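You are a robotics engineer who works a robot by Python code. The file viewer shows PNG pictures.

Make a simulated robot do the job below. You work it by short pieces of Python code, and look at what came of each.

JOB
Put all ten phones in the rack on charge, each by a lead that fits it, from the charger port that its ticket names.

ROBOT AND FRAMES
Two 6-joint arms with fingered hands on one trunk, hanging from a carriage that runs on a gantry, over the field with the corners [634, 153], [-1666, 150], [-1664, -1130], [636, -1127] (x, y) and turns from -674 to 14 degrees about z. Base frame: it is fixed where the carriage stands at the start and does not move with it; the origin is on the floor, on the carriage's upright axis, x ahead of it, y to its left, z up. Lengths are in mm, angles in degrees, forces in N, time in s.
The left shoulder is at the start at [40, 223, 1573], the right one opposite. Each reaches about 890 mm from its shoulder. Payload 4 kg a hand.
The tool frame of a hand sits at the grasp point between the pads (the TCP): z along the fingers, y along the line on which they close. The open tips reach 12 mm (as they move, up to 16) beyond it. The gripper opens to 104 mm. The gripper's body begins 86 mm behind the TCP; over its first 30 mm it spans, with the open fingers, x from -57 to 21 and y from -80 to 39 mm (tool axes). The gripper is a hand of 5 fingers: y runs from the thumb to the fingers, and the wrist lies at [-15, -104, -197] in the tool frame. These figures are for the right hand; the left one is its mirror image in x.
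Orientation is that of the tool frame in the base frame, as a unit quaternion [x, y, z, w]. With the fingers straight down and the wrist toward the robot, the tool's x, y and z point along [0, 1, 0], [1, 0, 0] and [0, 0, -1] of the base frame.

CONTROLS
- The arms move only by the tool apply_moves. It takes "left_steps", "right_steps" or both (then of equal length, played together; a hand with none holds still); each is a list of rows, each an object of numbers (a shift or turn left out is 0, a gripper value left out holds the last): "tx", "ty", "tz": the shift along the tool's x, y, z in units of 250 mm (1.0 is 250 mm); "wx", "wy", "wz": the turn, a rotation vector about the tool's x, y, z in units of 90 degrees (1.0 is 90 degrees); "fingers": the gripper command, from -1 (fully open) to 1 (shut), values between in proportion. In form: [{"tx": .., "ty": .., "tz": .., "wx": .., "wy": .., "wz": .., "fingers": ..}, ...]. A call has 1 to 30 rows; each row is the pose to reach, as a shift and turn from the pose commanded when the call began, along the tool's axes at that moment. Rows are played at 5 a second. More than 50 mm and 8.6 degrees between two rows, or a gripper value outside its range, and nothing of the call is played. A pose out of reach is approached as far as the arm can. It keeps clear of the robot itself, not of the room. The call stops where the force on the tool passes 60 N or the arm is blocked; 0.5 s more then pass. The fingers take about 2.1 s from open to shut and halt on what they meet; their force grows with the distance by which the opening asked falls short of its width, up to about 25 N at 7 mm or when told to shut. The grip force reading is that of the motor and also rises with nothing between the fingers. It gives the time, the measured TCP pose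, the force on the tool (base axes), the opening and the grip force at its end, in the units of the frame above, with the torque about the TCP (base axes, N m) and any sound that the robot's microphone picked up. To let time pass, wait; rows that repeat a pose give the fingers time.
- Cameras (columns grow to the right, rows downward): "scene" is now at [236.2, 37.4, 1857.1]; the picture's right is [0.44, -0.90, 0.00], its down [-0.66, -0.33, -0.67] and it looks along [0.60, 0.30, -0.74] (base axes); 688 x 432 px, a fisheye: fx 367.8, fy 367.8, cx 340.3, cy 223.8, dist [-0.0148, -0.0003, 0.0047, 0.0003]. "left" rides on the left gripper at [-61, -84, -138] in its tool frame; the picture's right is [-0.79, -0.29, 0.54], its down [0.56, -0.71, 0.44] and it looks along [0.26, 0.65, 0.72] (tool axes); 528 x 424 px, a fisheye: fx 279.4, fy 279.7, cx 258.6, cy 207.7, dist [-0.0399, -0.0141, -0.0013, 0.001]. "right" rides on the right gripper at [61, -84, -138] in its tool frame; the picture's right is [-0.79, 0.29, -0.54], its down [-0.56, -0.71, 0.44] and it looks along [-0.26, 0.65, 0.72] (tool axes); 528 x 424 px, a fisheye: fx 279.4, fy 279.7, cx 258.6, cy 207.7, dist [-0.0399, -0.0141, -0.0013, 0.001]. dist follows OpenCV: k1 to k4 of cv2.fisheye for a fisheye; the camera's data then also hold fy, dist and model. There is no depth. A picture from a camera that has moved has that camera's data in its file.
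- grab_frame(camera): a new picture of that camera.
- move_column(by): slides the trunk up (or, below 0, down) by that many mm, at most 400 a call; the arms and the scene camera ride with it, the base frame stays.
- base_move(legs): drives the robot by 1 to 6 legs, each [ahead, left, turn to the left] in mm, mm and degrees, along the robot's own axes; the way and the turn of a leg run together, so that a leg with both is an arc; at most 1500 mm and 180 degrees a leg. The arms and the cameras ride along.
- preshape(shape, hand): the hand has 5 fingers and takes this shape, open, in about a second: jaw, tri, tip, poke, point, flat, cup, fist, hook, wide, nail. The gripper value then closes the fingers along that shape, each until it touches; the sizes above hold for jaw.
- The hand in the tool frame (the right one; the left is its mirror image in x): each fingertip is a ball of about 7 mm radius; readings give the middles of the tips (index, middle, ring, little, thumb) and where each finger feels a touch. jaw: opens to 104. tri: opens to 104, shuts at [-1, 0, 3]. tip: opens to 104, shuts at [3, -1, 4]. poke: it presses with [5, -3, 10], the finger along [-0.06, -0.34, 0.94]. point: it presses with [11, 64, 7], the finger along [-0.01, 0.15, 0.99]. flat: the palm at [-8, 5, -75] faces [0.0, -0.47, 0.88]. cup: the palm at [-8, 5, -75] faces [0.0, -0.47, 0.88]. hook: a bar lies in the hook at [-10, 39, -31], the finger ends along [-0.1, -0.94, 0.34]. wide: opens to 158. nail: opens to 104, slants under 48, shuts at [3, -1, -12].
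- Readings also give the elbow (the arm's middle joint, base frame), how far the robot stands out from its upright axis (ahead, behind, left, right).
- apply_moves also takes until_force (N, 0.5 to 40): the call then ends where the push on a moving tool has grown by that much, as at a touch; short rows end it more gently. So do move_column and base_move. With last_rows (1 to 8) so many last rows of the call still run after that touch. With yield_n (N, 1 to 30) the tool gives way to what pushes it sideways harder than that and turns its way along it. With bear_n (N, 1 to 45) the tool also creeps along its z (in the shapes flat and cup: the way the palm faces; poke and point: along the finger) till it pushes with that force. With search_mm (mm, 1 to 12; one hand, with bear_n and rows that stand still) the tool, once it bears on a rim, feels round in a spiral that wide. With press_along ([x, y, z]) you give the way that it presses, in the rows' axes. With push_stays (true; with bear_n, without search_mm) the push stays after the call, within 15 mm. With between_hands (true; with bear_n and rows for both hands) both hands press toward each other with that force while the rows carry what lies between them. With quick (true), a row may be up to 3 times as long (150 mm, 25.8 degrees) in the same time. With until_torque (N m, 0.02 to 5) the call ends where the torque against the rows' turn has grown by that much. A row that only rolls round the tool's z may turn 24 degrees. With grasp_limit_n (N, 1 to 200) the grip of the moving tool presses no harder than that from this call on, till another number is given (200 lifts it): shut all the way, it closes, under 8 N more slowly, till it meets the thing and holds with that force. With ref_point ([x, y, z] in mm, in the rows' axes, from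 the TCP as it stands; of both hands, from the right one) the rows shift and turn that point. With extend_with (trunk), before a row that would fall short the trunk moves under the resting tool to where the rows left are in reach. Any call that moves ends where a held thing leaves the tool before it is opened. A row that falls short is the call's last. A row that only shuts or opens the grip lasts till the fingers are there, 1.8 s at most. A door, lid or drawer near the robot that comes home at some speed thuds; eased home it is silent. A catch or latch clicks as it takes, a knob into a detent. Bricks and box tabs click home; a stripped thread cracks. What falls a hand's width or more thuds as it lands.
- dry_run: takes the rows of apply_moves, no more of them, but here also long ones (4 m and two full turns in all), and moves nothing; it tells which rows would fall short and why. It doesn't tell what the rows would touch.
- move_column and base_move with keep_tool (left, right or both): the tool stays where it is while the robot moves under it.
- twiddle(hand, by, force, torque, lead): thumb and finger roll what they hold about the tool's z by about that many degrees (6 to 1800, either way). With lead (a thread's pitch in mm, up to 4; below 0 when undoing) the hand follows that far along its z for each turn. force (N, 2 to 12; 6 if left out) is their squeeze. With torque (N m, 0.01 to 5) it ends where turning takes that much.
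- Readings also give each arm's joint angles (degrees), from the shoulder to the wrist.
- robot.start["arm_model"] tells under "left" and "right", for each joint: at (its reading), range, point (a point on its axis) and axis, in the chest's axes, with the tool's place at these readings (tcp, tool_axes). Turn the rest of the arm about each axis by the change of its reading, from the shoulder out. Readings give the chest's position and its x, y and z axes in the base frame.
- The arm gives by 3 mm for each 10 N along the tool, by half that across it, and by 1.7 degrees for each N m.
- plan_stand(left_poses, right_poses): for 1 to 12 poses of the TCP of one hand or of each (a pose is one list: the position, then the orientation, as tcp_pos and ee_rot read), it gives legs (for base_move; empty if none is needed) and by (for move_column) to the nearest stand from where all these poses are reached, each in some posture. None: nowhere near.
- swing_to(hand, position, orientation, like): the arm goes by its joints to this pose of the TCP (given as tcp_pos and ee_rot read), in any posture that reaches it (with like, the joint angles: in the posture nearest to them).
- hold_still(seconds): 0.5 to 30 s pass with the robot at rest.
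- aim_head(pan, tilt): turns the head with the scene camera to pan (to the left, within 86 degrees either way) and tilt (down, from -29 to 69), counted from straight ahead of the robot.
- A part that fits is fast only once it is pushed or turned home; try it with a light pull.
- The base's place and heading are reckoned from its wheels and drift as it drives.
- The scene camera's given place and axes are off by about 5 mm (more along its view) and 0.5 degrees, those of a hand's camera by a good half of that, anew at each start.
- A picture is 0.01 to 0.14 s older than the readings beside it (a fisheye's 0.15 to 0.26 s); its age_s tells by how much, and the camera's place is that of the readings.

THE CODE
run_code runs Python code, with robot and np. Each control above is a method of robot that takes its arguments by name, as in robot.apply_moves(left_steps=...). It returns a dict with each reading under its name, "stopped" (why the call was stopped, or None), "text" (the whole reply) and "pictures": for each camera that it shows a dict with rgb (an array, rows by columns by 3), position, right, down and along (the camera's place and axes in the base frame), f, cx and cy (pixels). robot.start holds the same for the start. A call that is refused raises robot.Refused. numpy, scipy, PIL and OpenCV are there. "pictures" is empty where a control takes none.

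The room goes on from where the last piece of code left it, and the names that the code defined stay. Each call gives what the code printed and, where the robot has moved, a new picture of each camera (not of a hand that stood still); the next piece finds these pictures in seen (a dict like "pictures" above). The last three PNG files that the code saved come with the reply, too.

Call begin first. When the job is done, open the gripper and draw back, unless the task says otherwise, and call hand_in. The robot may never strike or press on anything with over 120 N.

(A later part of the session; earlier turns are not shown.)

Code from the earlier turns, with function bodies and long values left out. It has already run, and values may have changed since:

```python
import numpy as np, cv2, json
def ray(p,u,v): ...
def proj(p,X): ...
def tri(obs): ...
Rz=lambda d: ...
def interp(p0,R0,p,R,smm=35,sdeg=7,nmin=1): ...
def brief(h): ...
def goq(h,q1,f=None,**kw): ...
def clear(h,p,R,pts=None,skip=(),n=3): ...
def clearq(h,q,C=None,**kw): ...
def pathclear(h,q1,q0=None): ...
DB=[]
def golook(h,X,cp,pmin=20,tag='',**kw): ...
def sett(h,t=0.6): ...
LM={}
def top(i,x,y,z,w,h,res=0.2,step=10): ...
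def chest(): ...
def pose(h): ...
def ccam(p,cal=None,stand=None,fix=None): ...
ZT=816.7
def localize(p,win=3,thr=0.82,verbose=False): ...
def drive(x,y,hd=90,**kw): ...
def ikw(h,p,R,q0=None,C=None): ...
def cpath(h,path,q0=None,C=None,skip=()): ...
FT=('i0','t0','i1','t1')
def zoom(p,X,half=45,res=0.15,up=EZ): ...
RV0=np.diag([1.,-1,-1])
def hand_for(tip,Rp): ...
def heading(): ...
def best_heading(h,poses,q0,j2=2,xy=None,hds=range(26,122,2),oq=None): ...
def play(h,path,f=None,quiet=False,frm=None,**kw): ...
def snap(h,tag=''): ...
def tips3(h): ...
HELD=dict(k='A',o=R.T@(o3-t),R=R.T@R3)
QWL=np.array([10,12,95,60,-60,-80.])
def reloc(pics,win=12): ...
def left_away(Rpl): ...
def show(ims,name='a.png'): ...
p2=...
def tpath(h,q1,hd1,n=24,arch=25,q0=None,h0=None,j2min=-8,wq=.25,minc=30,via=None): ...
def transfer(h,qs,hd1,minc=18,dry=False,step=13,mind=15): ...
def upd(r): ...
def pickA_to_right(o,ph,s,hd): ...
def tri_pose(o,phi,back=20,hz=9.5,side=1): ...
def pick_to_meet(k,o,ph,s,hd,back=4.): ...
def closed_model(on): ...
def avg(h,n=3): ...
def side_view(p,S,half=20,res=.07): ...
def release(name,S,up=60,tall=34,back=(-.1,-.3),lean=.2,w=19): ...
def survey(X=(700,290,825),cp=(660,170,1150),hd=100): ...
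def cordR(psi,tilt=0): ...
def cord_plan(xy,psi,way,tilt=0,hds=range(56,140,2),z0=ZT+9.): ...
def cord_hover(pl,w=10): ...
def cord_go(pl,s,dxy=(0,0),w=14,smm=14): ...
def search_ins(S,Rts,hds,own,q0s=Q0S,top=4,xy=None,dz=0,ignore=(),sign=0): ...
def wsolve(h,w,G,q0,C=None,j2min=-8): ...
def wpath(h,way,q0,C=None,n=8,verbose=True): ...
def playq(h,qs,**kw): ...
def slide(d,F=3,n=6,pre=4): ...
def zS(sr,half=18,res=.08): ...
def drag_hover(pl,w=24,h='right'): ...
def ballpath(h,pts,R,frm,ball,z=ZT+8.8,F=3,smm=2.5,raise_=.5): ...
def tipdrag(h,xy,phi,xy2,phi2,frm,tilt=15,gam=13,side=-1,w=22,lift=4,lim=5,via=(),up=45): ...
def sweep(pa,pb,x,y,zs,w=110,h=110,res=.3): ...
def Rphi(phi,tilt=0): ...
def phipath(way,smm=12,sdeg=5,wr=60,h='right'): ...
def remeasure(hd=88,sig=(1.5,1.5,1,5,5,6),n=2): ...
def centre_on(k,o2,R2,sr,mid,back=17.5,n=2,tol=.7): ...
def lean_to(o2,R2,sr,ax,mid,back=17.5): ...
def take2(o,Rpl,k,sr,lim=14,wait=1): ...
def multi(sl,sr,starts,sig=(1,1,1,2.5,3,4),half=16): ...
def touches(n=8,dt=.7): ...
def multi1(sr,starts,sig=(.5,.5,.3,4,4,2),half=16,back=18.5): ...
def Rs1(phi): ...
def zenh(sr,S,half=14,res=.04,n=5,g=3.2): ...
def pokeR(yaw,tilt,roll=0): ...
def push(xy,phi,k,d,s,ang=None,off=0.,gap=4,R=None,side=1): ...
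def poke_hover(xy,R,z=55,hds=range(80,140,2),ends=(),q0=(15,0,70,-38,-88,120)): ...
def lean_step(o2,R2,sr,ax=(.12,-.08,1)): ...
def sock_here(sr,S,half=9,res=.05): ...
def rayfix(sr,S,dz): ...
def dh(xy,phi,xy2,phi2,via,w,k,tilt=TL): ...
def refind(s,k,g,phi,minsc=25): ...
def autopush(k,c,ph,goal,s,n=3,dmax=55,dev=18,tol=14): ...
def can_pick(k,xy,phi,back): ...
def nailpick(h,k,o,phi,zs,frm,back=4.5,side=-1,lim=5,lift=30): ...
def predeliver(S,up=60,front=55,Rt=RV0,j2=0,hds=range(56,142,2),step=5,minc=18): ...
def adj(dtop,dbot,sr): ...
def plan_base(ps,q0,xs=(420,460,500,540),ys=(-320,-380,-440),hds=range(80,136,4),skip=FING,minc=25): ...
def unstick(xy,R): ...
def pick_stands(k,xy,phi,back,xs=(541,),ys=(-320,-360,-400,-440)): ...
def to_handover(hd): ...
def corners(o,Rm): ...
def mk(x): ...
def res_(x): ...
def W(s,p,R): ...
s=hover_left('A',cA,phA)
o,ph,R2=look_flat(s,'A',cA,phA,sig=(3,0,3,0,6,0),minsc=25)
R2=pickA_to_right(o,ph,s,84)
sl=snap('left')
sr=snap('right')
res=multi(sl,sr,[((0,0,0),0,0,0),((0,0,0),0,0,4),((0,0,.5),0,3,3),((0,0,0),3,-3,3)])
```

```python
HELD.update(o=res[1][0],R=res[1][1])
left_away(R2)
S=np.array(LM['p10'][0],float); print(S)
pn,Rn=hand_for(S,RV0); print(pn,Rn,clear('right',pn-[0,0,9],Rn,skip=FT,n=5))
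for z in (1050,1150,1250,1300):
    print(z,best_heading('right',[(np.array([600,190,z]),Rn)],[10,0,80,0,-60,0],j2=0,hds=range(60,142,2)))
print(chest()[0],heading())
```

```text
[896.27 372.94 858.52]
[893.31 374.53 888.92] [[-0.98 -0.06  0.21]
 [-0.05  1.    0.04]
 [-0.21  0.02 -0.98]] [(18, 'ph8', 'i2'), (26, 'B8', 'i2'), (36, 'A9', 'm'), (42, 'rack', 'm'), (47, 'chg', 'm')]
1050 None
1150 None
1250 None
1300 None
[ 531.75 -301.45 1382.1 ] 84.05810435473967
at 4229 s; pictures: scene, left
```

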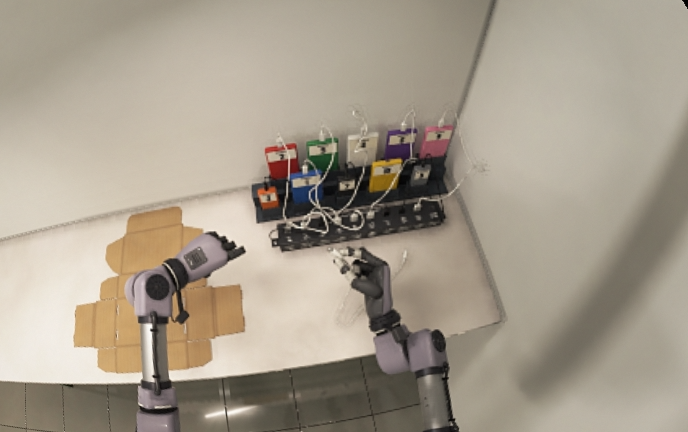

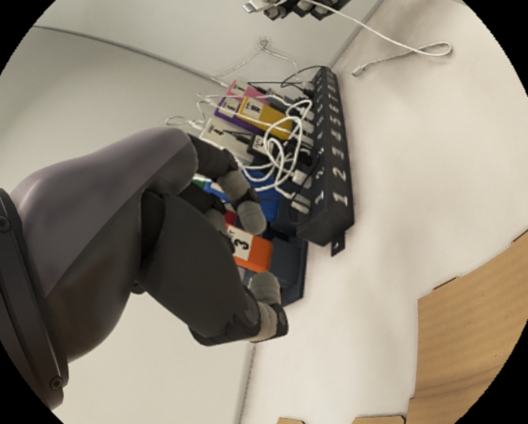

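```python
G=np.array([745,205,1020.])
b=best_heading('right',[(G,Rn)],[10,0,100,0,-80,0],j2=0,hds=range(60,142,2)); print(b)
q1=ikw('right',G,Rn,b[2],(chest()[0],Rz(b[1])))[0]
qs=tpath('right',q1,b[1],arch=0,minc=50)
transfer('right',qs,b[1],step=5,dry=True)
```

```text
(np.float64(5.781565445866345), 104, array([  2.,  -0., 125., -16., -90.,   1.]))
 plan [[659, 206, 1018], [614, 215, 1018], [688, 204, 1017], [644, 216, 1017], [719, 201, 1018], [675, 216, 1018], [751, 197, 1019], [707, 215, 1019], [745, 205, 1020]] (55, 'table', 'wrist') 193 j2 -7
at 4229 s; pictures: none, as the robot has not moved
```

```python
transfer('right',qs,b[1],step=5)
sett('right',.6); print(brief('right'),tips3('right'))
r=upd(robot.move_column(by=130.)); sett('right',1.); print(brief('right'),chest()[0])
```

```text
plan [[659, 206, 1018], [614, 215, 1018], [688, 204, 1017], [644, 216, 1017], [719, 201, 1018], [675, 216, 1018], [751, 197, 1019], [707, 215, 1019], [745, 205, 1020]] (55, 'table', 'wrist') 193 j2 -7
right: p=[ 743.18  205.06 1020.58] F=[-0.1, 0.0, 1.0] w=0.4 gf=19.9 q=[  2.3  -0.4 124.8 -16.8 -89.5   0.9] stop=None ([[5.8, 7.3, 3.6], [-9.8, 5.3, 3.7], [0.0, -10.7, 2.1]], [[6.1, 3.1, 3.7], [-10.3, 1.8, 4.2], [-1.3, -4.0, 3.3]])
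right: p=[ 744.58  203.66 1150.6 ] F=[0.2, 0.3, 0.4] w=0.5 gf=20.0 q=[  2.2  -0.4 124.9 -16.7 -89.6   1. ] stop=None [ 531.25 -300.15 1512.5 ]
at 4246 s; pictures: scene, right, left
```

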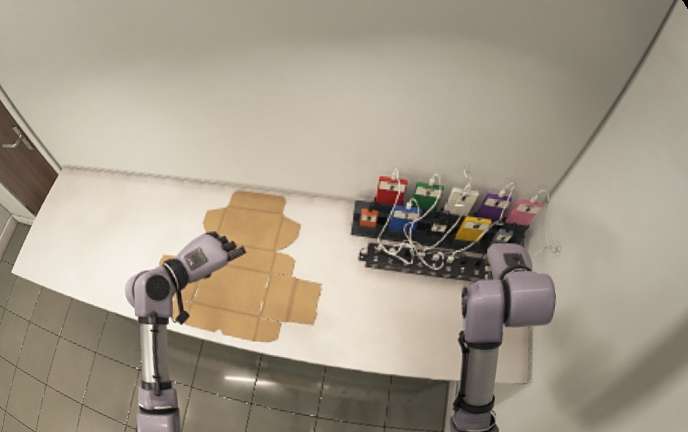

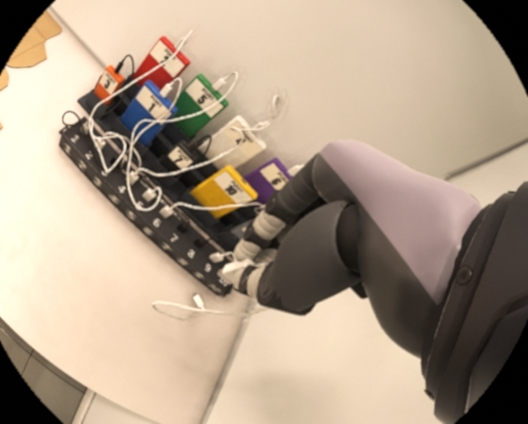

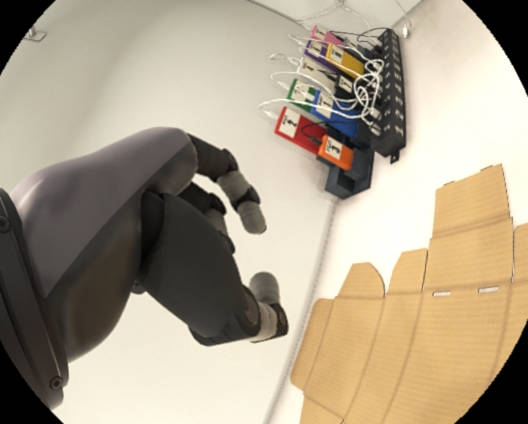

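```python
sl=golook('left',(760,215,980),np.array(ccam(snap('left'))['position'])+[40,0,-30],pix=(380,200))
r=upd(robot.move_column(by=110.)); sett('right',1.5); print(brief('right'),chest()[0],r['stopped'])
```

```text
look left q [ 19.  10.  69.  96. -83. -85.] tcp [ 320.  168. 1054.] cam [ 200.   49. 1087.] pix [380. 199.] [(214, 'table', 'wrist')]
  id 1146 (202, 'table', 't0')
right: p=[ 744.08  204.26 1259.88] F=[0.4, -0.2, -0.6] w=0.5 gf=20.2 q=[  2.2  -0.4 124.9 -16.8 -89.5   1. ] stop=None [ 531.65 -301.65 1621.8 ] None
at 4252 s; pictures: scene, right, left
```

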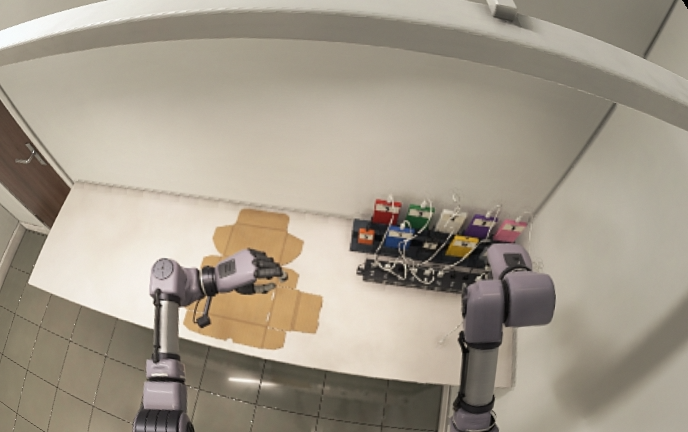

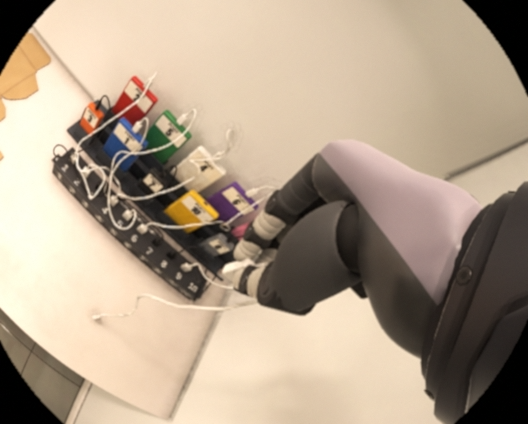

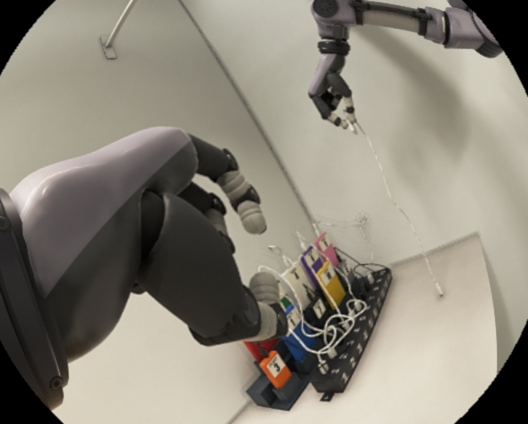

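```python
r=upd(robot.move_column(by=35.)); upd(robot.hold_still(seconds=4.))
sl=snap('left'); sr=snap('right'); reloc([sr,sl])
big=lambda p,x,y,h=60,f=5: cv2.resize(p['rgb'][max(0,y-h):y+h,max(0,x-h):x+h],None,fx=f,fy=f,interpolation=cv2.INTER_CUBIC)
show([big(sl,435,270),big(sr,110,315)])
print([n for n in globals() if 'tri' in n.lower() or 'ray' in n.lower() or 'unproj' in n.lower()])
```

```text
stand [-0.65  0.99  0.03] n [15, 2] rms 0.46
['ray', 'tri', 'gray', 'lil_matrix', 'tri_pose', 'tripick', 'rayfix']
at 4260 s; pictures: scene, right, left, a.png
```

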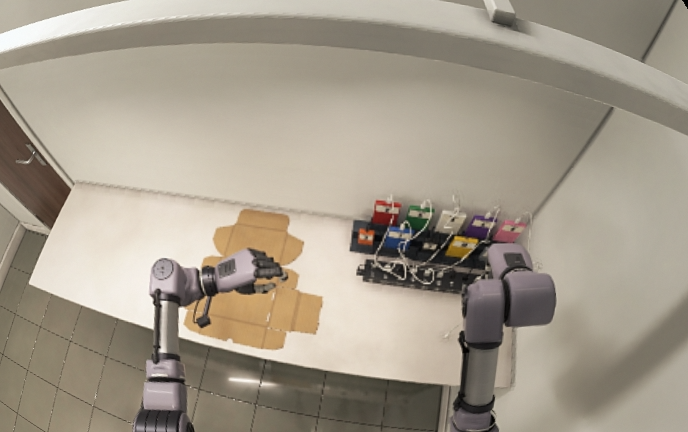

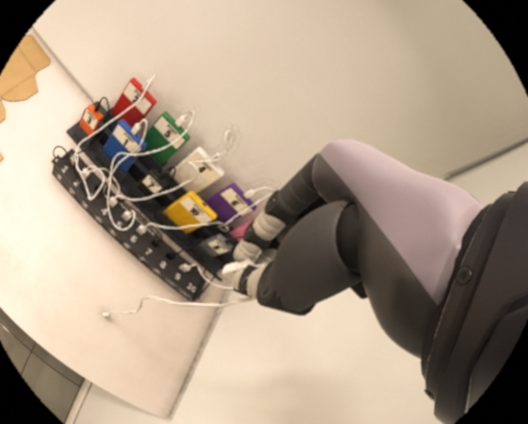

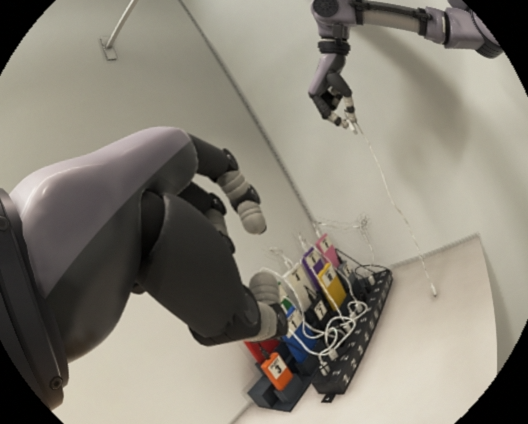

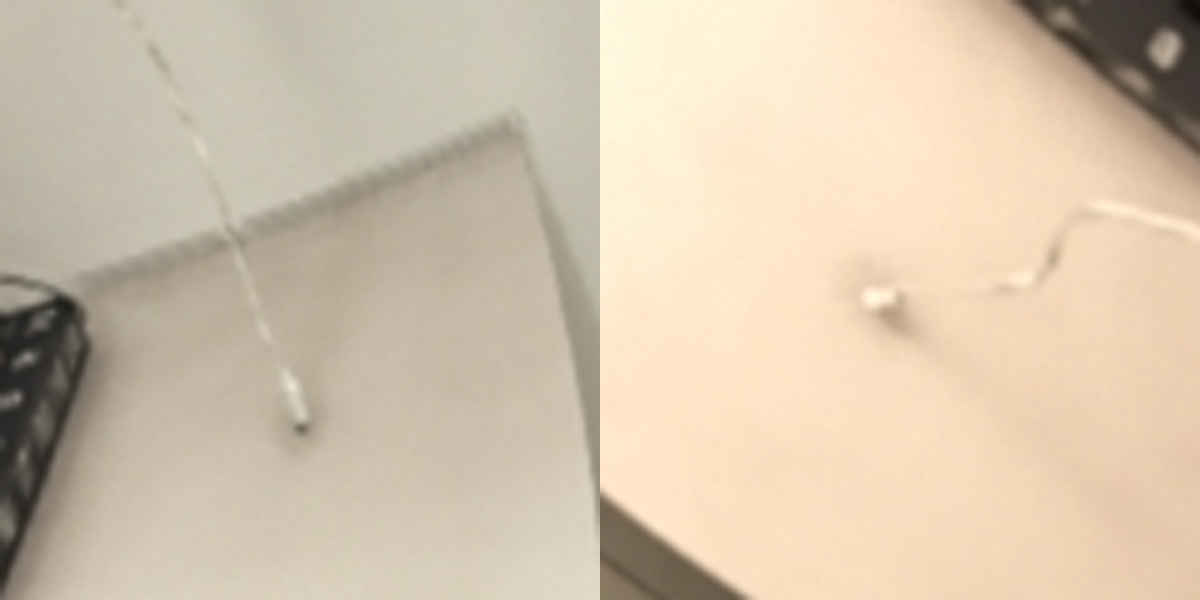

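```python
print(chest()[0],r['text'][:300]); print(brief('right'))
ul=(375+301/5-.4,210+430/5-.4); ur=(50+278/5-.4,255+298/5-.4)
try: print(tri([(ccam(sl),ul),(ccam(sr),ur)]))
except Exception as e: print(e)
```

```text
[ 529.97 -299.59 1626.3 ] time_s: 4256.1
left_tcp_pos: [318.5, 174.2, 1174.8]
left_ee_rot: [0.469, 0.777, 0.325, 0.267]
left_contact_force: [-0.2, 0.7, 0.6]
left_moment: [0.0, 0.0, 0.01]
left_grip_width: 26.4
left_grip_force: 0.2
left_shape: nail
left_fingertips: [[-8.0, 18.8, -11.6], [9.6, -3.8, -46.8], [26.3, -8.1, -55.6],
right: p=[ 743.12  205.93 1266.19] F=[-0.3, 0.2, 0.3] w=0.0 gf=19.8 q=[  2.3  -0.4 125.  -16.8 -89.8   0.9] stop=None
not enough values to unpack (expected 3, got 2)
at 4260 s; pictures: none, as the robot has not moved
```

```python
print(tri([(ccam(sl),*ul),(ccam(sr),*ur)]))
p,R0=pose('right'); print(cpath('right',[(p+[0,0,30],R0)]))
play('right',interp(p,R0,p+[0,0,30],R0,smm=5)); upd(robot.hold_still(seconds=3.))
sl=snap('left'); sr=snap('right'); reloc([sr,sl])
show([big(sl,425,260),big(sr,110,315)]); print(brief('right'),tips3('right'))
```

```text
(array([773.38, 190.64, 815.77]), [array([-0.1,  0. ]), array([-0.1,  0.1])])
{'E': np.float64(0.0), 'j2': 0, 'mg': 16, 'cl': (200, 'lamp', 'wrist'), 'q': array([  6.,  -0., 128., -17., -96.,  -1.])}
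stand [-0.59  1.43  0.04] n [8, 2] rms 0.52
right: p=[ 741.98  205.23 1293.85] F=[0.7, 0.2, -0.6] w=0.0 gf=19.8 q=[  5.7  -0.3 127.8 -16.8 -95.6  -0.8] stop=None ([[5.8, 5.7, 3.1], [-9.8, 5.3, 3.7], [-1.3, -10.5, 3.3]], [[5.7, 1.8, 4.4], [-10.3, 1.9, 3.5], [-0.9, -5.6, 3.3]])
at 4268 s; pictures: scene, right, a.png
```

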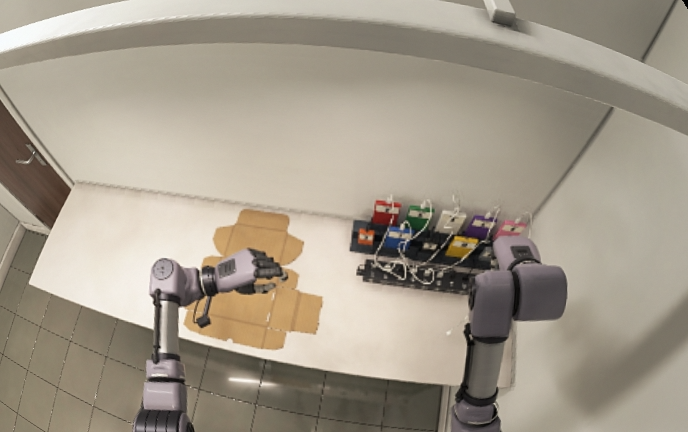

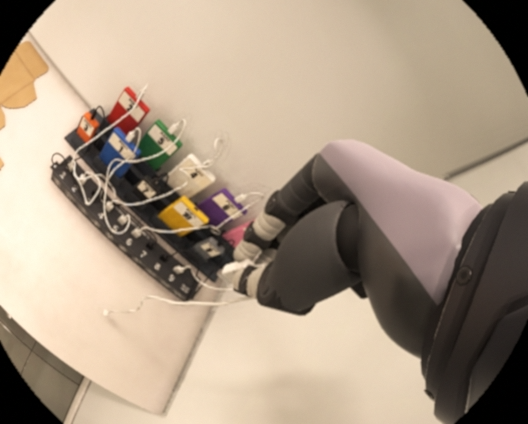

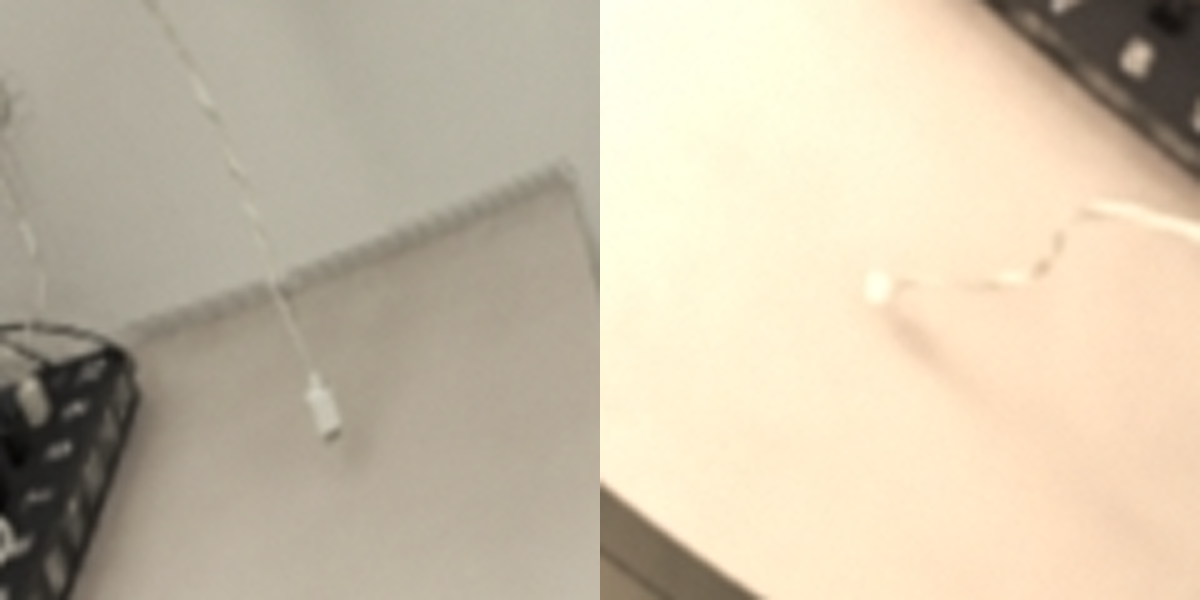

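```python
drive(335,-292,hd=heading()); upd(robot.hold_still(seconds=6.))
sl=snap('left'); sr=snap('right'); reloc([sr,sl])
show([big(sl,425,260),big(sr,110,315)]); print(brief('right'),tips3('right'))
```

```text
drive None [ 334.3  -290.84 1626.6 ] 103.8
stand [-1.28  2.    0.07] n [7, 1] rms 0.3
right: p=[ 548.45  213.59 1294.45] F=[-1.3, 0.8, -0.4] w=0.0 gf=19.9 q=[  5.7  -0.3 127.8 -16.8 -95.6  -0.8] stop=None ([[6.5, 6.8, 4.2], [-9.8, 5.3, 3.7], [-1.3, -10.5, 3.3]], [[5.5, 2.4, 4.3], [-10.7, 2.3, 4.1], [-1.3, -6.0, 3.0]])
at 4277 s; pictures: scene, right, left, a.png
```

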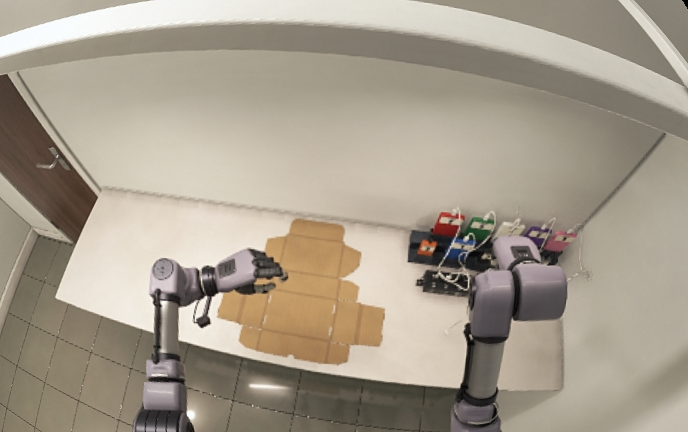

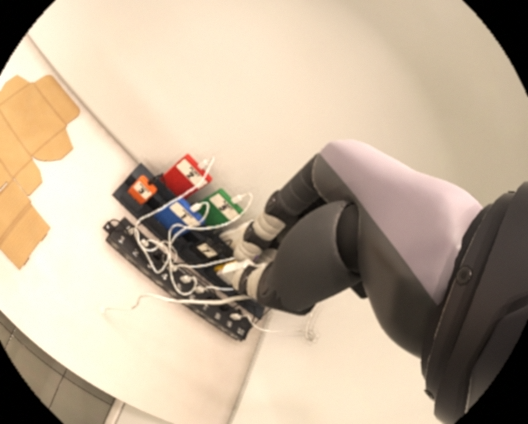

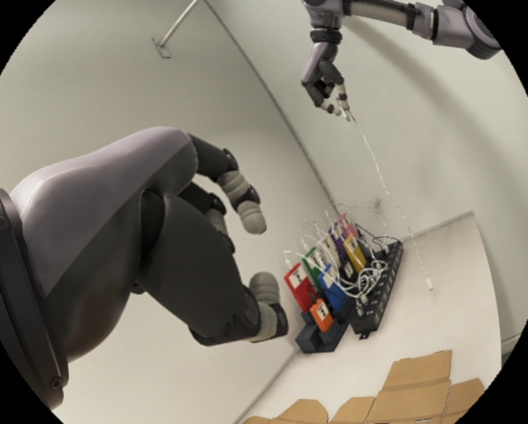

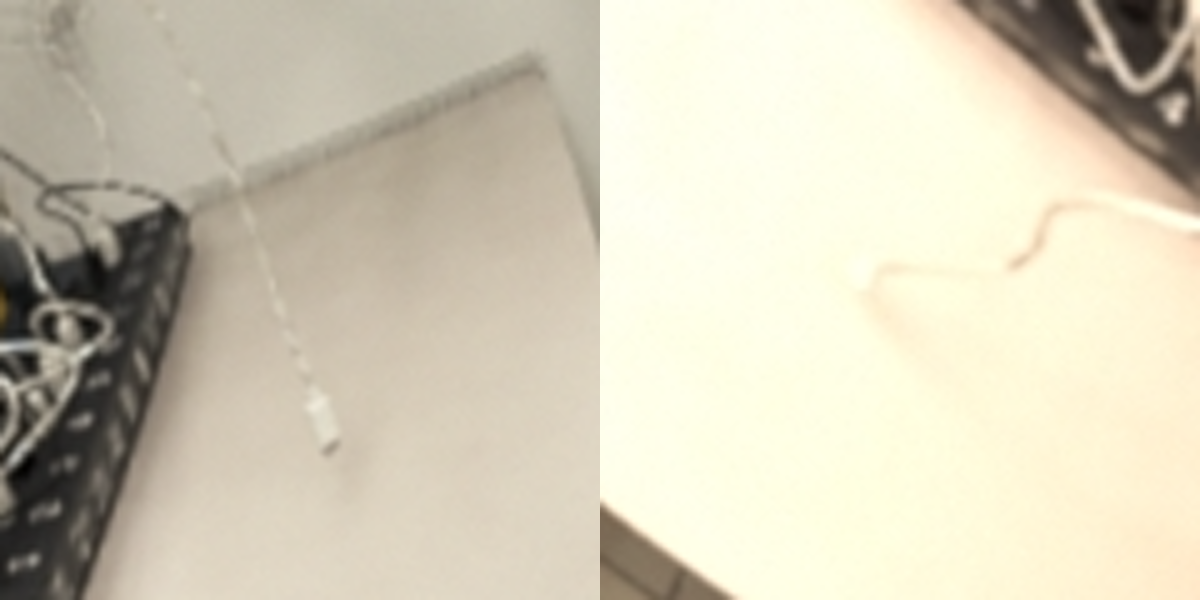

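```python
p,R0=pose('right')
path=interp(p,R0,p+[0,0,-33],R0,smm=3)+interp(p+[0,0,-33],R0,p+[35,-6,-50],R0,smm=4)+interp(p+[35,-6,-50],R0,p+[75,-14,-95],R0,smm=5)
print(cpath('right',path[::4]))
play('right',path); upd(robot.hold_still(seconds=1.5))
sl=snap('left'); sr=snap('right'); localize(sr,3)
show([big(sl,425,280),top(sr,620,190,ZT+3,200,200,res=.333,step=20)]); print(brief('right'),tips3('right'))
```

```text
{'E': np.float64(0.3), 'j2': 0, 'mg': 16, 'cl': (205, 'lamp', 'wrist'), 'q': array([-12.,  19., 122.,  -3., -75.,  16.])}
right: p=[ 625.14  200.1  1199.08] F=[-0.2, 0.2, 0.2] w=0.0 gf=20.2 q=[-12.   20.  121.5  -3.1 -74.6  17. ] stop=None ([[6.5, 6.8, 4.2], [-9.8, 5.3, 3.7], [-1.3, -10.5, 3.3]], [[6.0, 1.1, 3.8], [-10.5, 2.3, 4.0], [-0.5, -6.4, 3.1]])
at 4287 s; pictures: scene, right, a.png
```

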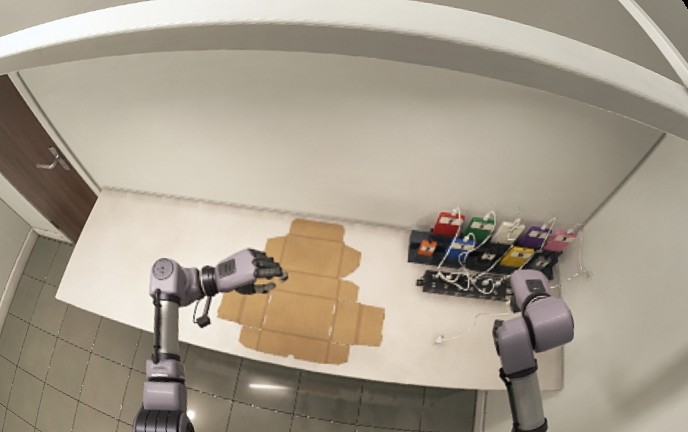

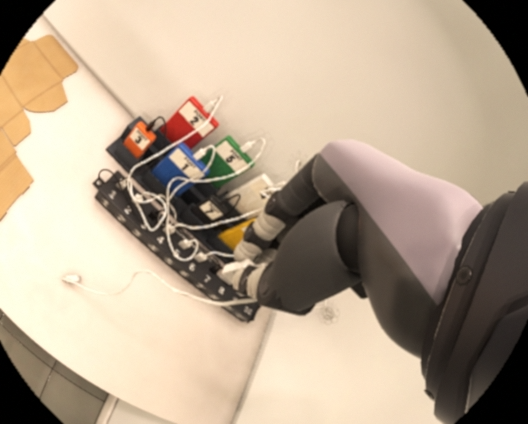

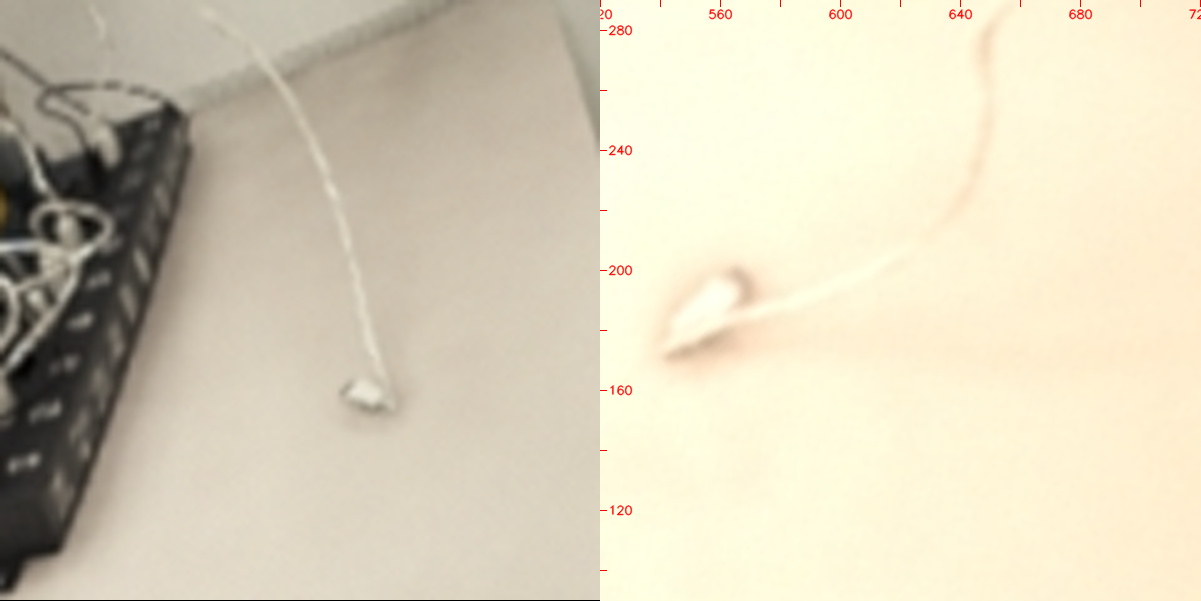

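```python
drive(435,-295,hd=heading()); upd(robot.hold_still(seconds=1.))
sl=snap('left'); sr=snap('right'); reloc([sr])
show([big(sl,425,300),top(sr,620,190,ZT+3,200,200,res=.333,step=20)]); print(brief('right'),tips3('right'))
```

```text
drive None [ 435.42 -294.81 1626.6 ] 103.9
stand [-0.88  1.5   0.03] n [11] rms 0.38
right: p=[ 725.73  193.2  1198.79] F=[0.6, 0.2, -0.4] w=0.0 gf=20.6 q=[-12.   20.  121.5  -3.1 -74.6  17. ] stop=None ([[6.5, 6.8, 4.2], [-9.8, 5.3, 3.7], [-1.3, -10.5, 3.3]], [[7.1, 1.3, 4.2], [-9.7, 2.3, 4.5], [-1.0, -5.5, 2.6]])
at 4290 s; pictures: scene, right, left, a.png
```

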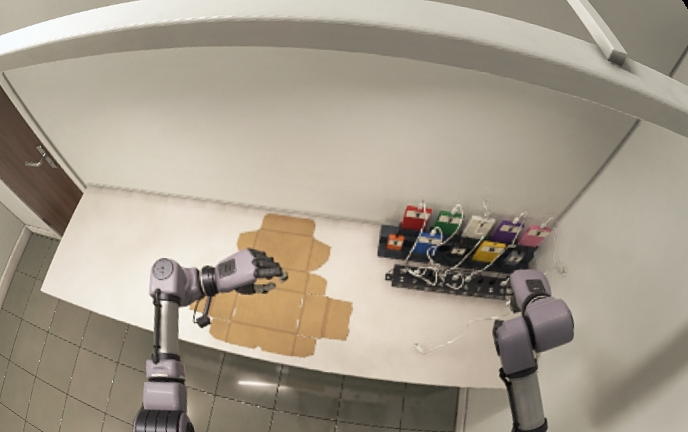

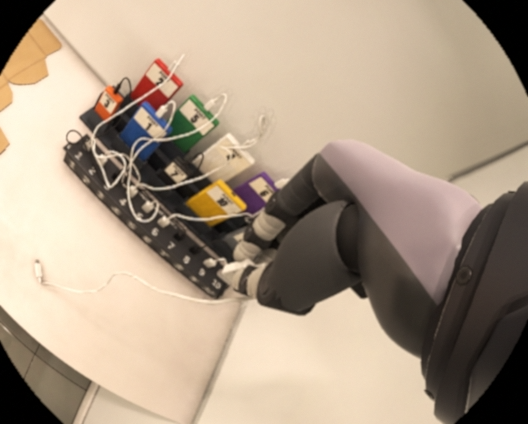

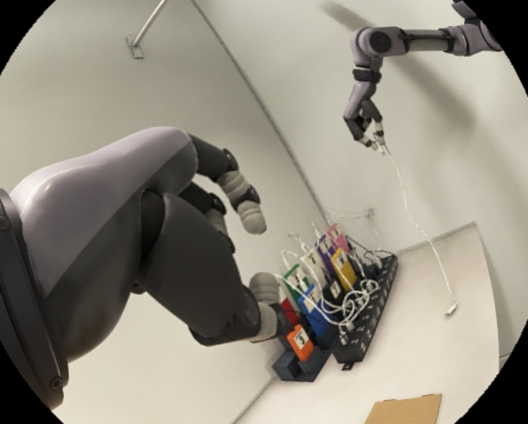

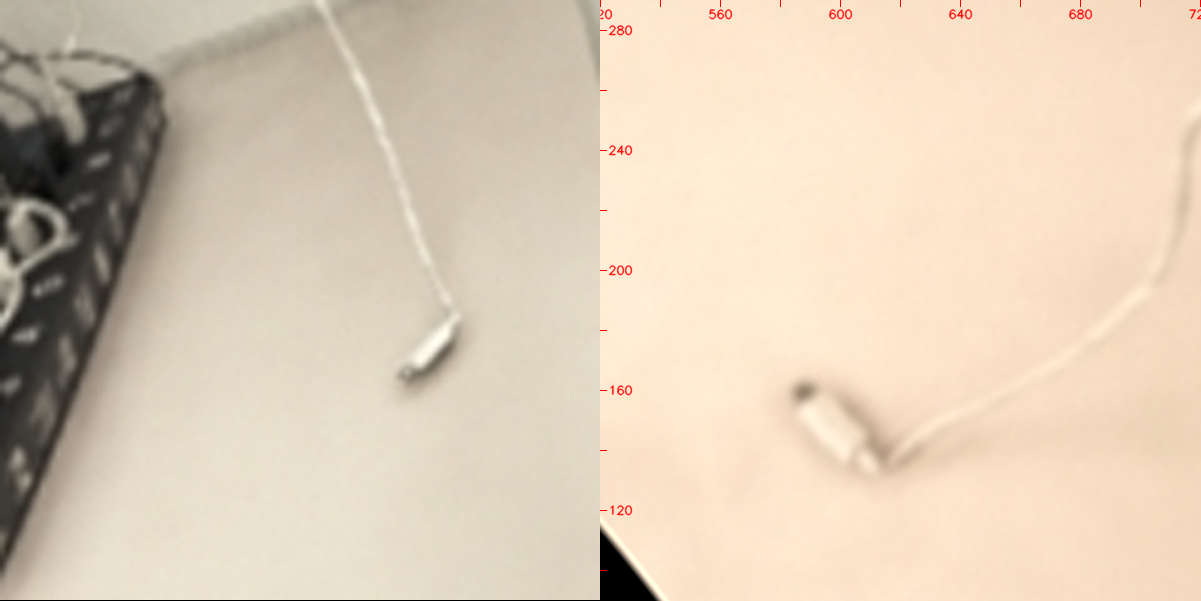

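```python
ims=[];ims2=[]
for i in range(4):
    sett('right',.7); sl=snap('left'); sr=snap('right'); localize(sr,3); ims.append(top(sr,610,155,ZT+3,110,110,res=.3,step=20)); ims2.append(big(sl,450,305,30,6))
show(ims); show(ims2,'b.png')
```

```text
at 4293 s; pictures: scene, a.png, b.png
```

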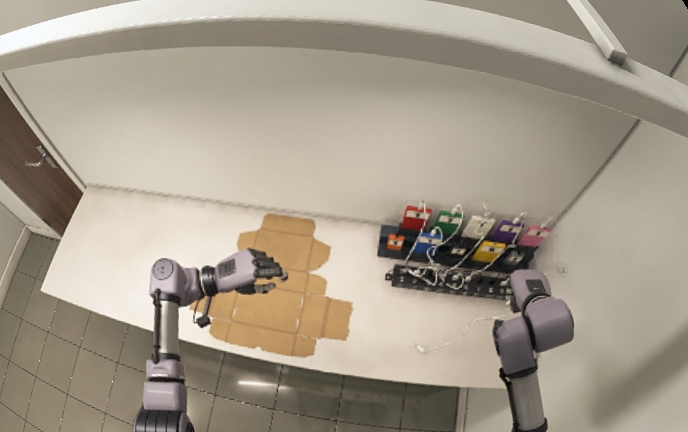

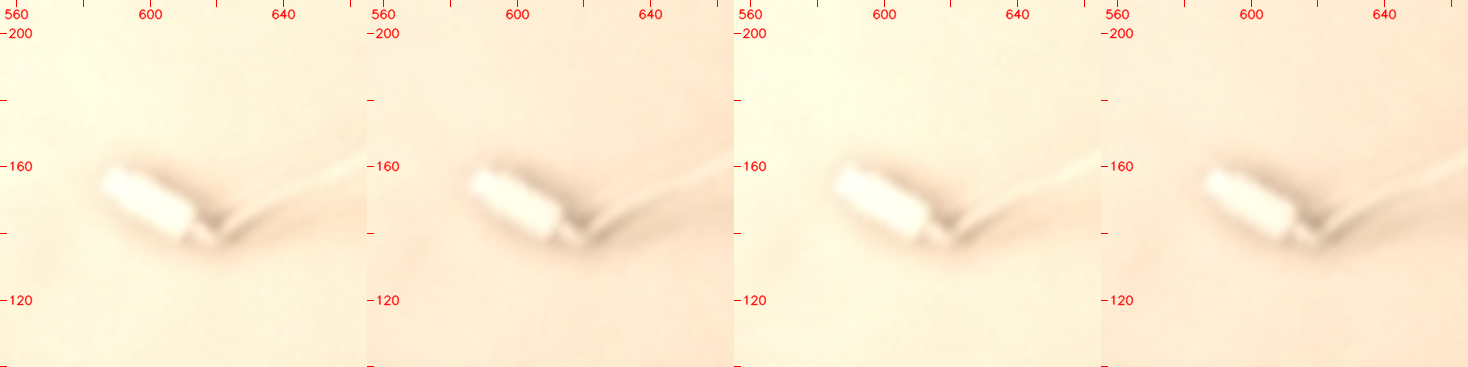

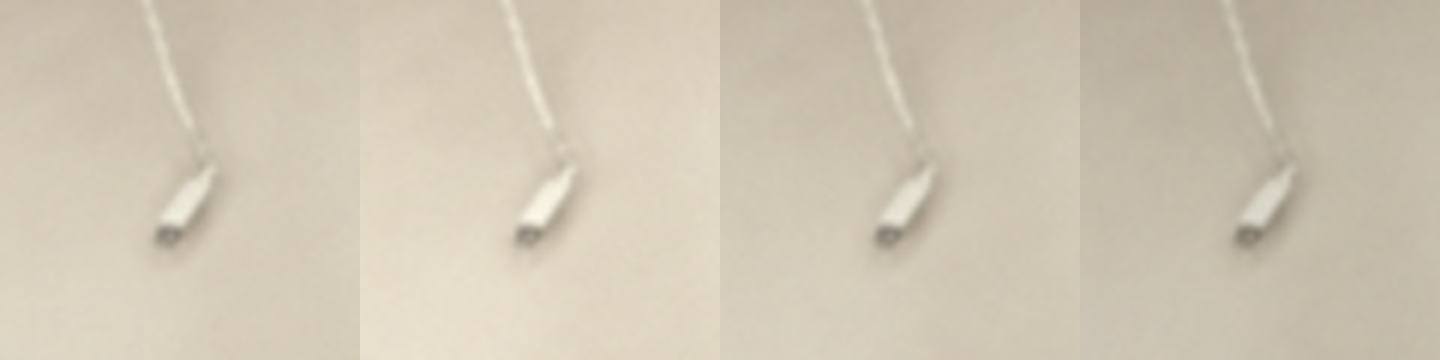

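```python
upd(robot.move_column(by=-60.)); drive(480,-300,hd=heading())
upd(robot.move_column(by=-80.)); drive(505,-305,hd=heading())
sett('right',.8); sl=snap('left'); sr=snap('right'); reloc([sr])
show([top(sr,700,200,ZT+3,300,240,res=.4,step=20)]); print(brief('right'),tips3('right'),chest()[0])
```

```text
drive None [ 479.19 -299.32 1566.8 ] 103.8
drive None [ 504.69 -303.8  1487.7 ] 103.8
stand [-0.35  0.4   0.05] n [14] rms 0.54
right: p=[ 795.91  184.56 1059.18] F=[0.0, -0.2, -0.1] w=0.0 gf=19.3 q=[-12.   20.  121.4  -3.2 -74.5  17. ] stop=None ([[6.5, 6.8, 4.2], [-9.8, 5.3, 3.7], [-1.3, -10.5, 3.3]], [[6.1, 1.9, 4.3], [-9.6, 1.5, 3.8], [-0.7, -5.9, 3.5]]) [ 505.39 -304.96 1487.7 ]
at 4301 s; pictures: scene, right, left, a.png
```

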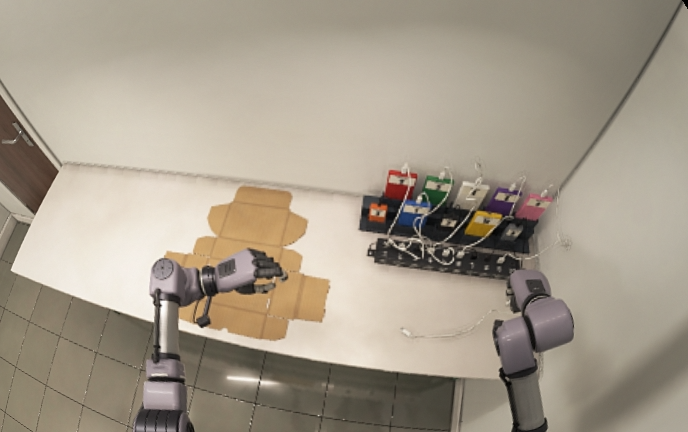

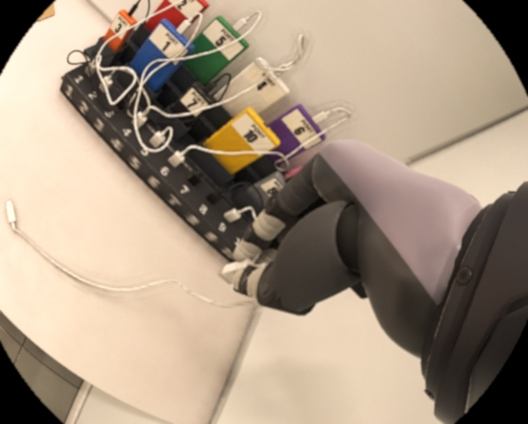

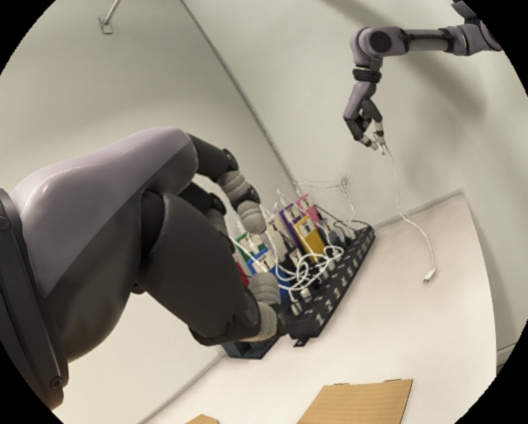

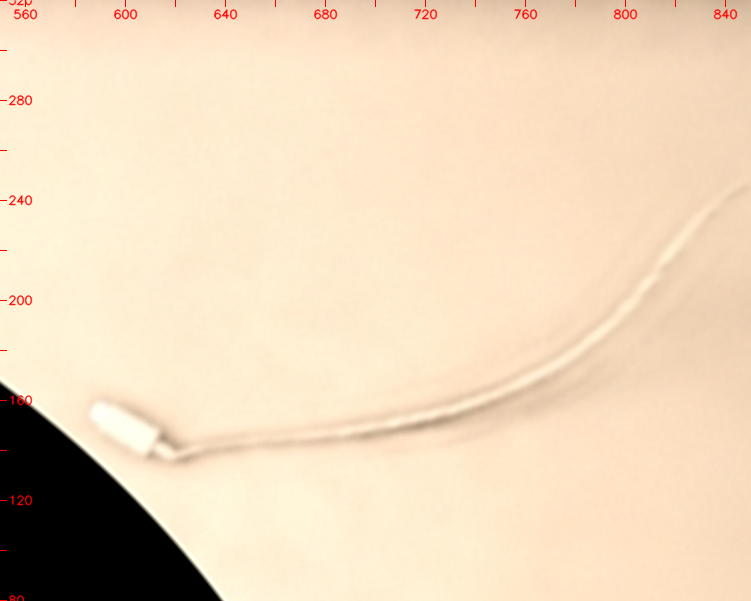

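```python
upd(robot.move_column(by=float(1382.5-chest()[0][2])))
if pathclear('left',QWL)[0]>20: goq('left',QWL)
drive(536,-315,hd=heading())
sett('right',.6); sr=snap('right'); reloc([sr]); print(brief('right'),chest()[0])
S=np.array(LM['p10'][0],float); pn,Rn=hand_for(S,RV0)
pp,_=hand_for(np.array([S[0],S[1]-55,950]),RV0); b=best_heading('right',[(pn,Rn),(pp,Rn)],[10,0,80,0,-60,0],j2=0,hds=range(56,142,2)); print(b)
print(clearq('right',ikw('right',pn,Rn,b[2],(chest()[0],Rz(b[1])))[0],(chest()[0],Rz(b[1])),skip=FT,n=7))
show([zoom(sr,S+[0,0,30],70,.2)[0]])
```

```text
drive None [ 537.1  -315.53 1383.6 ] 103.9
stand [-0.84  0.19  0.03] n [12] rms 0.44
right: p=[825.98 173.03 953.19] F=[0.7, 0.2, -0.3] w=0.0 gf=20.0 q=[-12.1  20.  121.4  -3.2 -74.4  17. ] stop=None [ 536.32 -315.7  1383.6 ]
(np.float64(3.9999999999999987), 86, array([ 31.,   2.,  76.,  -4., -68., -12.]))
[(18, 'ph8', 'i2'), (24, 'B8', 'i2'), (41, 'A9', 'm'), (49, 'ph10', 'i3'), (50, 'rack', 'm'), (55, 'side', 'l'), (56, 'chg', 'm')]
at 4307 s; pictures: scene, right, left, a.png
```

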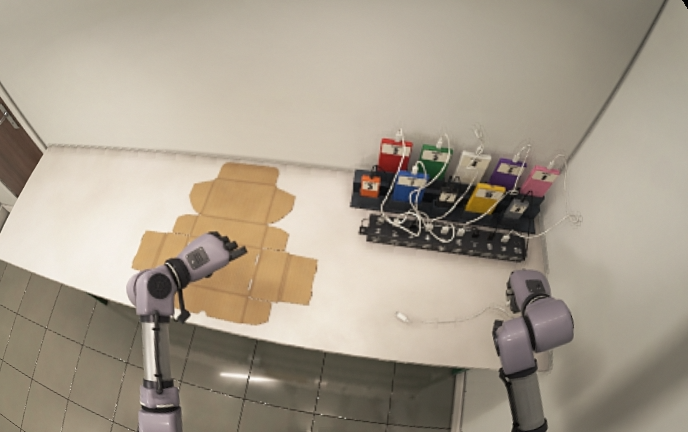

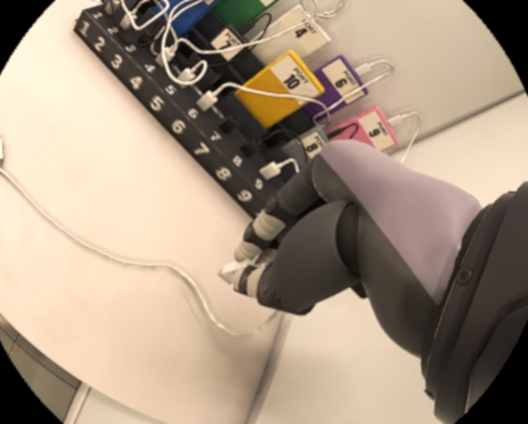

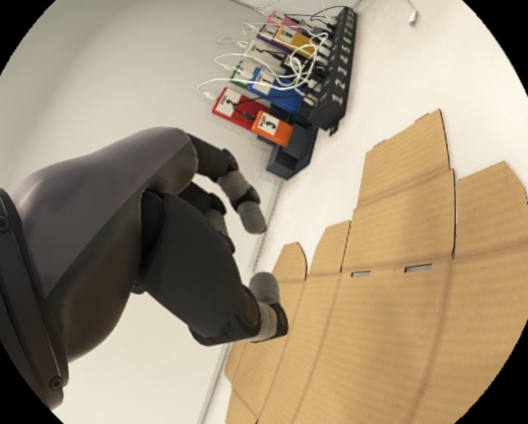

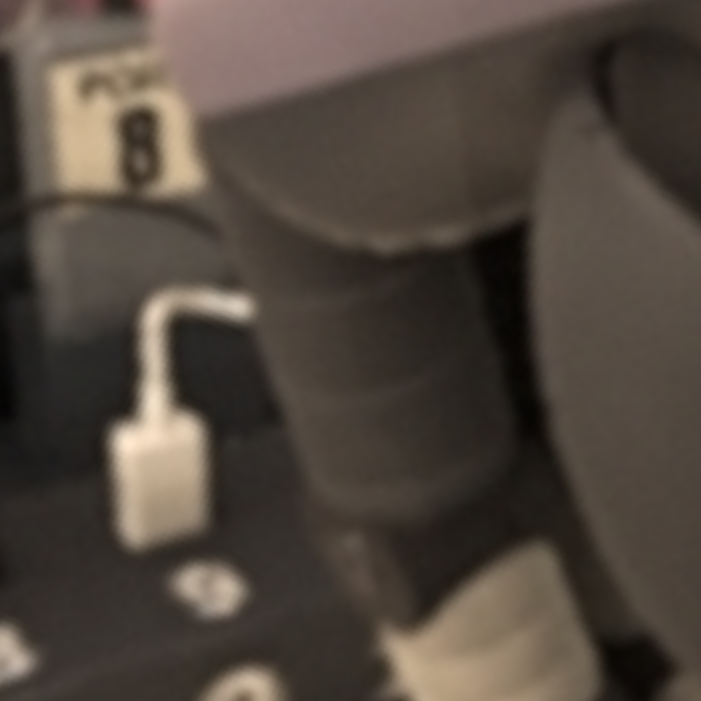

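```python
cand=[i for i in range(1085,1118) if np.linalg.norm(ccam(DB[i])['position']-[800,130,1130])<12]; print(cand)
p1=ccam(DB[1118]); p2=ccam(DB[cand[0]])
P1_=[(97,126),(97,100),(100,90),(110,86),(135,81),(160,70),(180,45),(193,5)]
P2_=np.array([(192,150),(196,144),(202,142),(208,146),(215,158),(228,168),(255,172),(295,165),(320,150)],float)
dense=np.vstack([np.linspace(a,b,20) for a,b in zip(P2_,P2_[1:])])
for u,v in P1_:
    d=ray(p1,u,v); ts=np.arange(40,300,.5); Xs=p1['position']+ts[:,None]*d; U=np.array([proj(p2,X) for X in Xs]); D_=np.linalg.norm(U[:,None]-dense[None],axis=2).min(1); i=D_.argmin(); print((u,v),np.round(Xs[i]),D_[i].round(1))
show([zoom(DB[1118],S+[0,0,30],70,.2)[0],zoom(DB[cand[0]],S+[0,0,30],70,.2)[0]])
```

```text
[]
Traceback (most recent call last):
  File "code544", line 2, in <module>
    p1=ccam(DB[1118]); p2=ccam(DB[cand[0]])
                                  ~~~~^^^
IndexError: list index out of range
at 4307 s; pictures: none, as the robot has not moved
```

```python
for i in range(1085,1119): print(i,np.round(ccam(DB[i])['position']),end=' | ')
```

```text
1085 [ 752.  151. 1008.] | 1086 [ 775.  106. 1028.] | 1087 [776. 103. 981.] | 1088 [682. 110. 982.] | 1089 [ 710.  145. 1037.] | 1090 [ 827.  244. 1033.] | 1091 [813. 254. 980.] | 1092 [781. 288. 980.] | 1093 [ 819.  274. 1041.] | 1094 [787. 299. 981.] | 1095 [729. 296. 982.] | 1096 [ 764.  280. 1041.] | 1097 [738. 313. 980.] | 1098 [679. 299. 980.] | 1099 [ 717.  285. 1038.] | 1100 [ 703.  300. 1033.] | 1101 [678. 311. 981.] | 1102 [629. 278. 981.] | 1103 [ 666.  263. 1041.] | 1104 [ 649.  274. 1033.] | 1105 [623. 286. 981.] | 1106 [577. 252. 981.] | 1107 [ 612.  234. 1040.] | 1108 [ 604.  243. 1033.] | 1109 [580. 254. 980.] | 1110 [551. 205. 981.] | 1111 [ 588.  189. 1041.] |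 1112 [ 414. -130. 1649.] | 1113 [ 825.  223. 1033.] | 1114 [850. 248. 980.] | 1115 [826. 281. 982.] | 1116 [ 842.  241. 1041.] | 1117 [826. 282. 981.] | 1118 [771. 288. 981.] |
at 4307 s; pictures: none, as the robot has not moved
```

```python
cand=[i for i in range(1060,1090) if np.linalg.norm(ccam(DB[i])['position']-[800,130,1130])<12]; print(cand)
p1=ccam(DB[1118]); p2=ccam(DB[cand[0]])
P1_=[(97,126),(97,100),(100,90),(110,86),(135,81),(160,70),(180,45),(193,5)]
P2_=np.array([(192,150),(196,144),(202,142),(208,146),(215,158),(228,168),(255,172),(295,165),(320,150)],float)
dense=np.vstack([np.linspace(a,b,20) for a,b in zip(P2_,P2_[1:])])
for u,v in P1_:
    d=ray(p1,u,v); ts=np.arange(40,300,.5); Xs=p1['position']+ts[:,None]*d; U=np.array([proj(p2,X) for X in Xs]); D_=np.linalg.norm(U[:,None]-dense[None],axis=2).min(1); i=D_.argmin(); print((u,v),np.round(Xs[i]),D_[i].round(1))
show([zoom(DB[1118],S+[0,0,30],70,.2)[0],zoom(DB[cand[0]],S+[0,0,30],70,.2)[0]])
```

```text
[1080]
(97, 126) [856. 376. 884.] 0.2
(97, 100) [883. 402. 877.] 0.1
(100, 90) [867. 383. 900.] 0.0
(110, 86) [873. 380. 900.] 0.0
(135, 81) [892. 376. 895.] 0.0
(160, 70) [846. 332. 936.] 0.0
(180, 45) [865. 336. 938.] 0.1
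(193, 5) [948. 377. 934.] 0.4
at 4307 s; pictures: a.png
```

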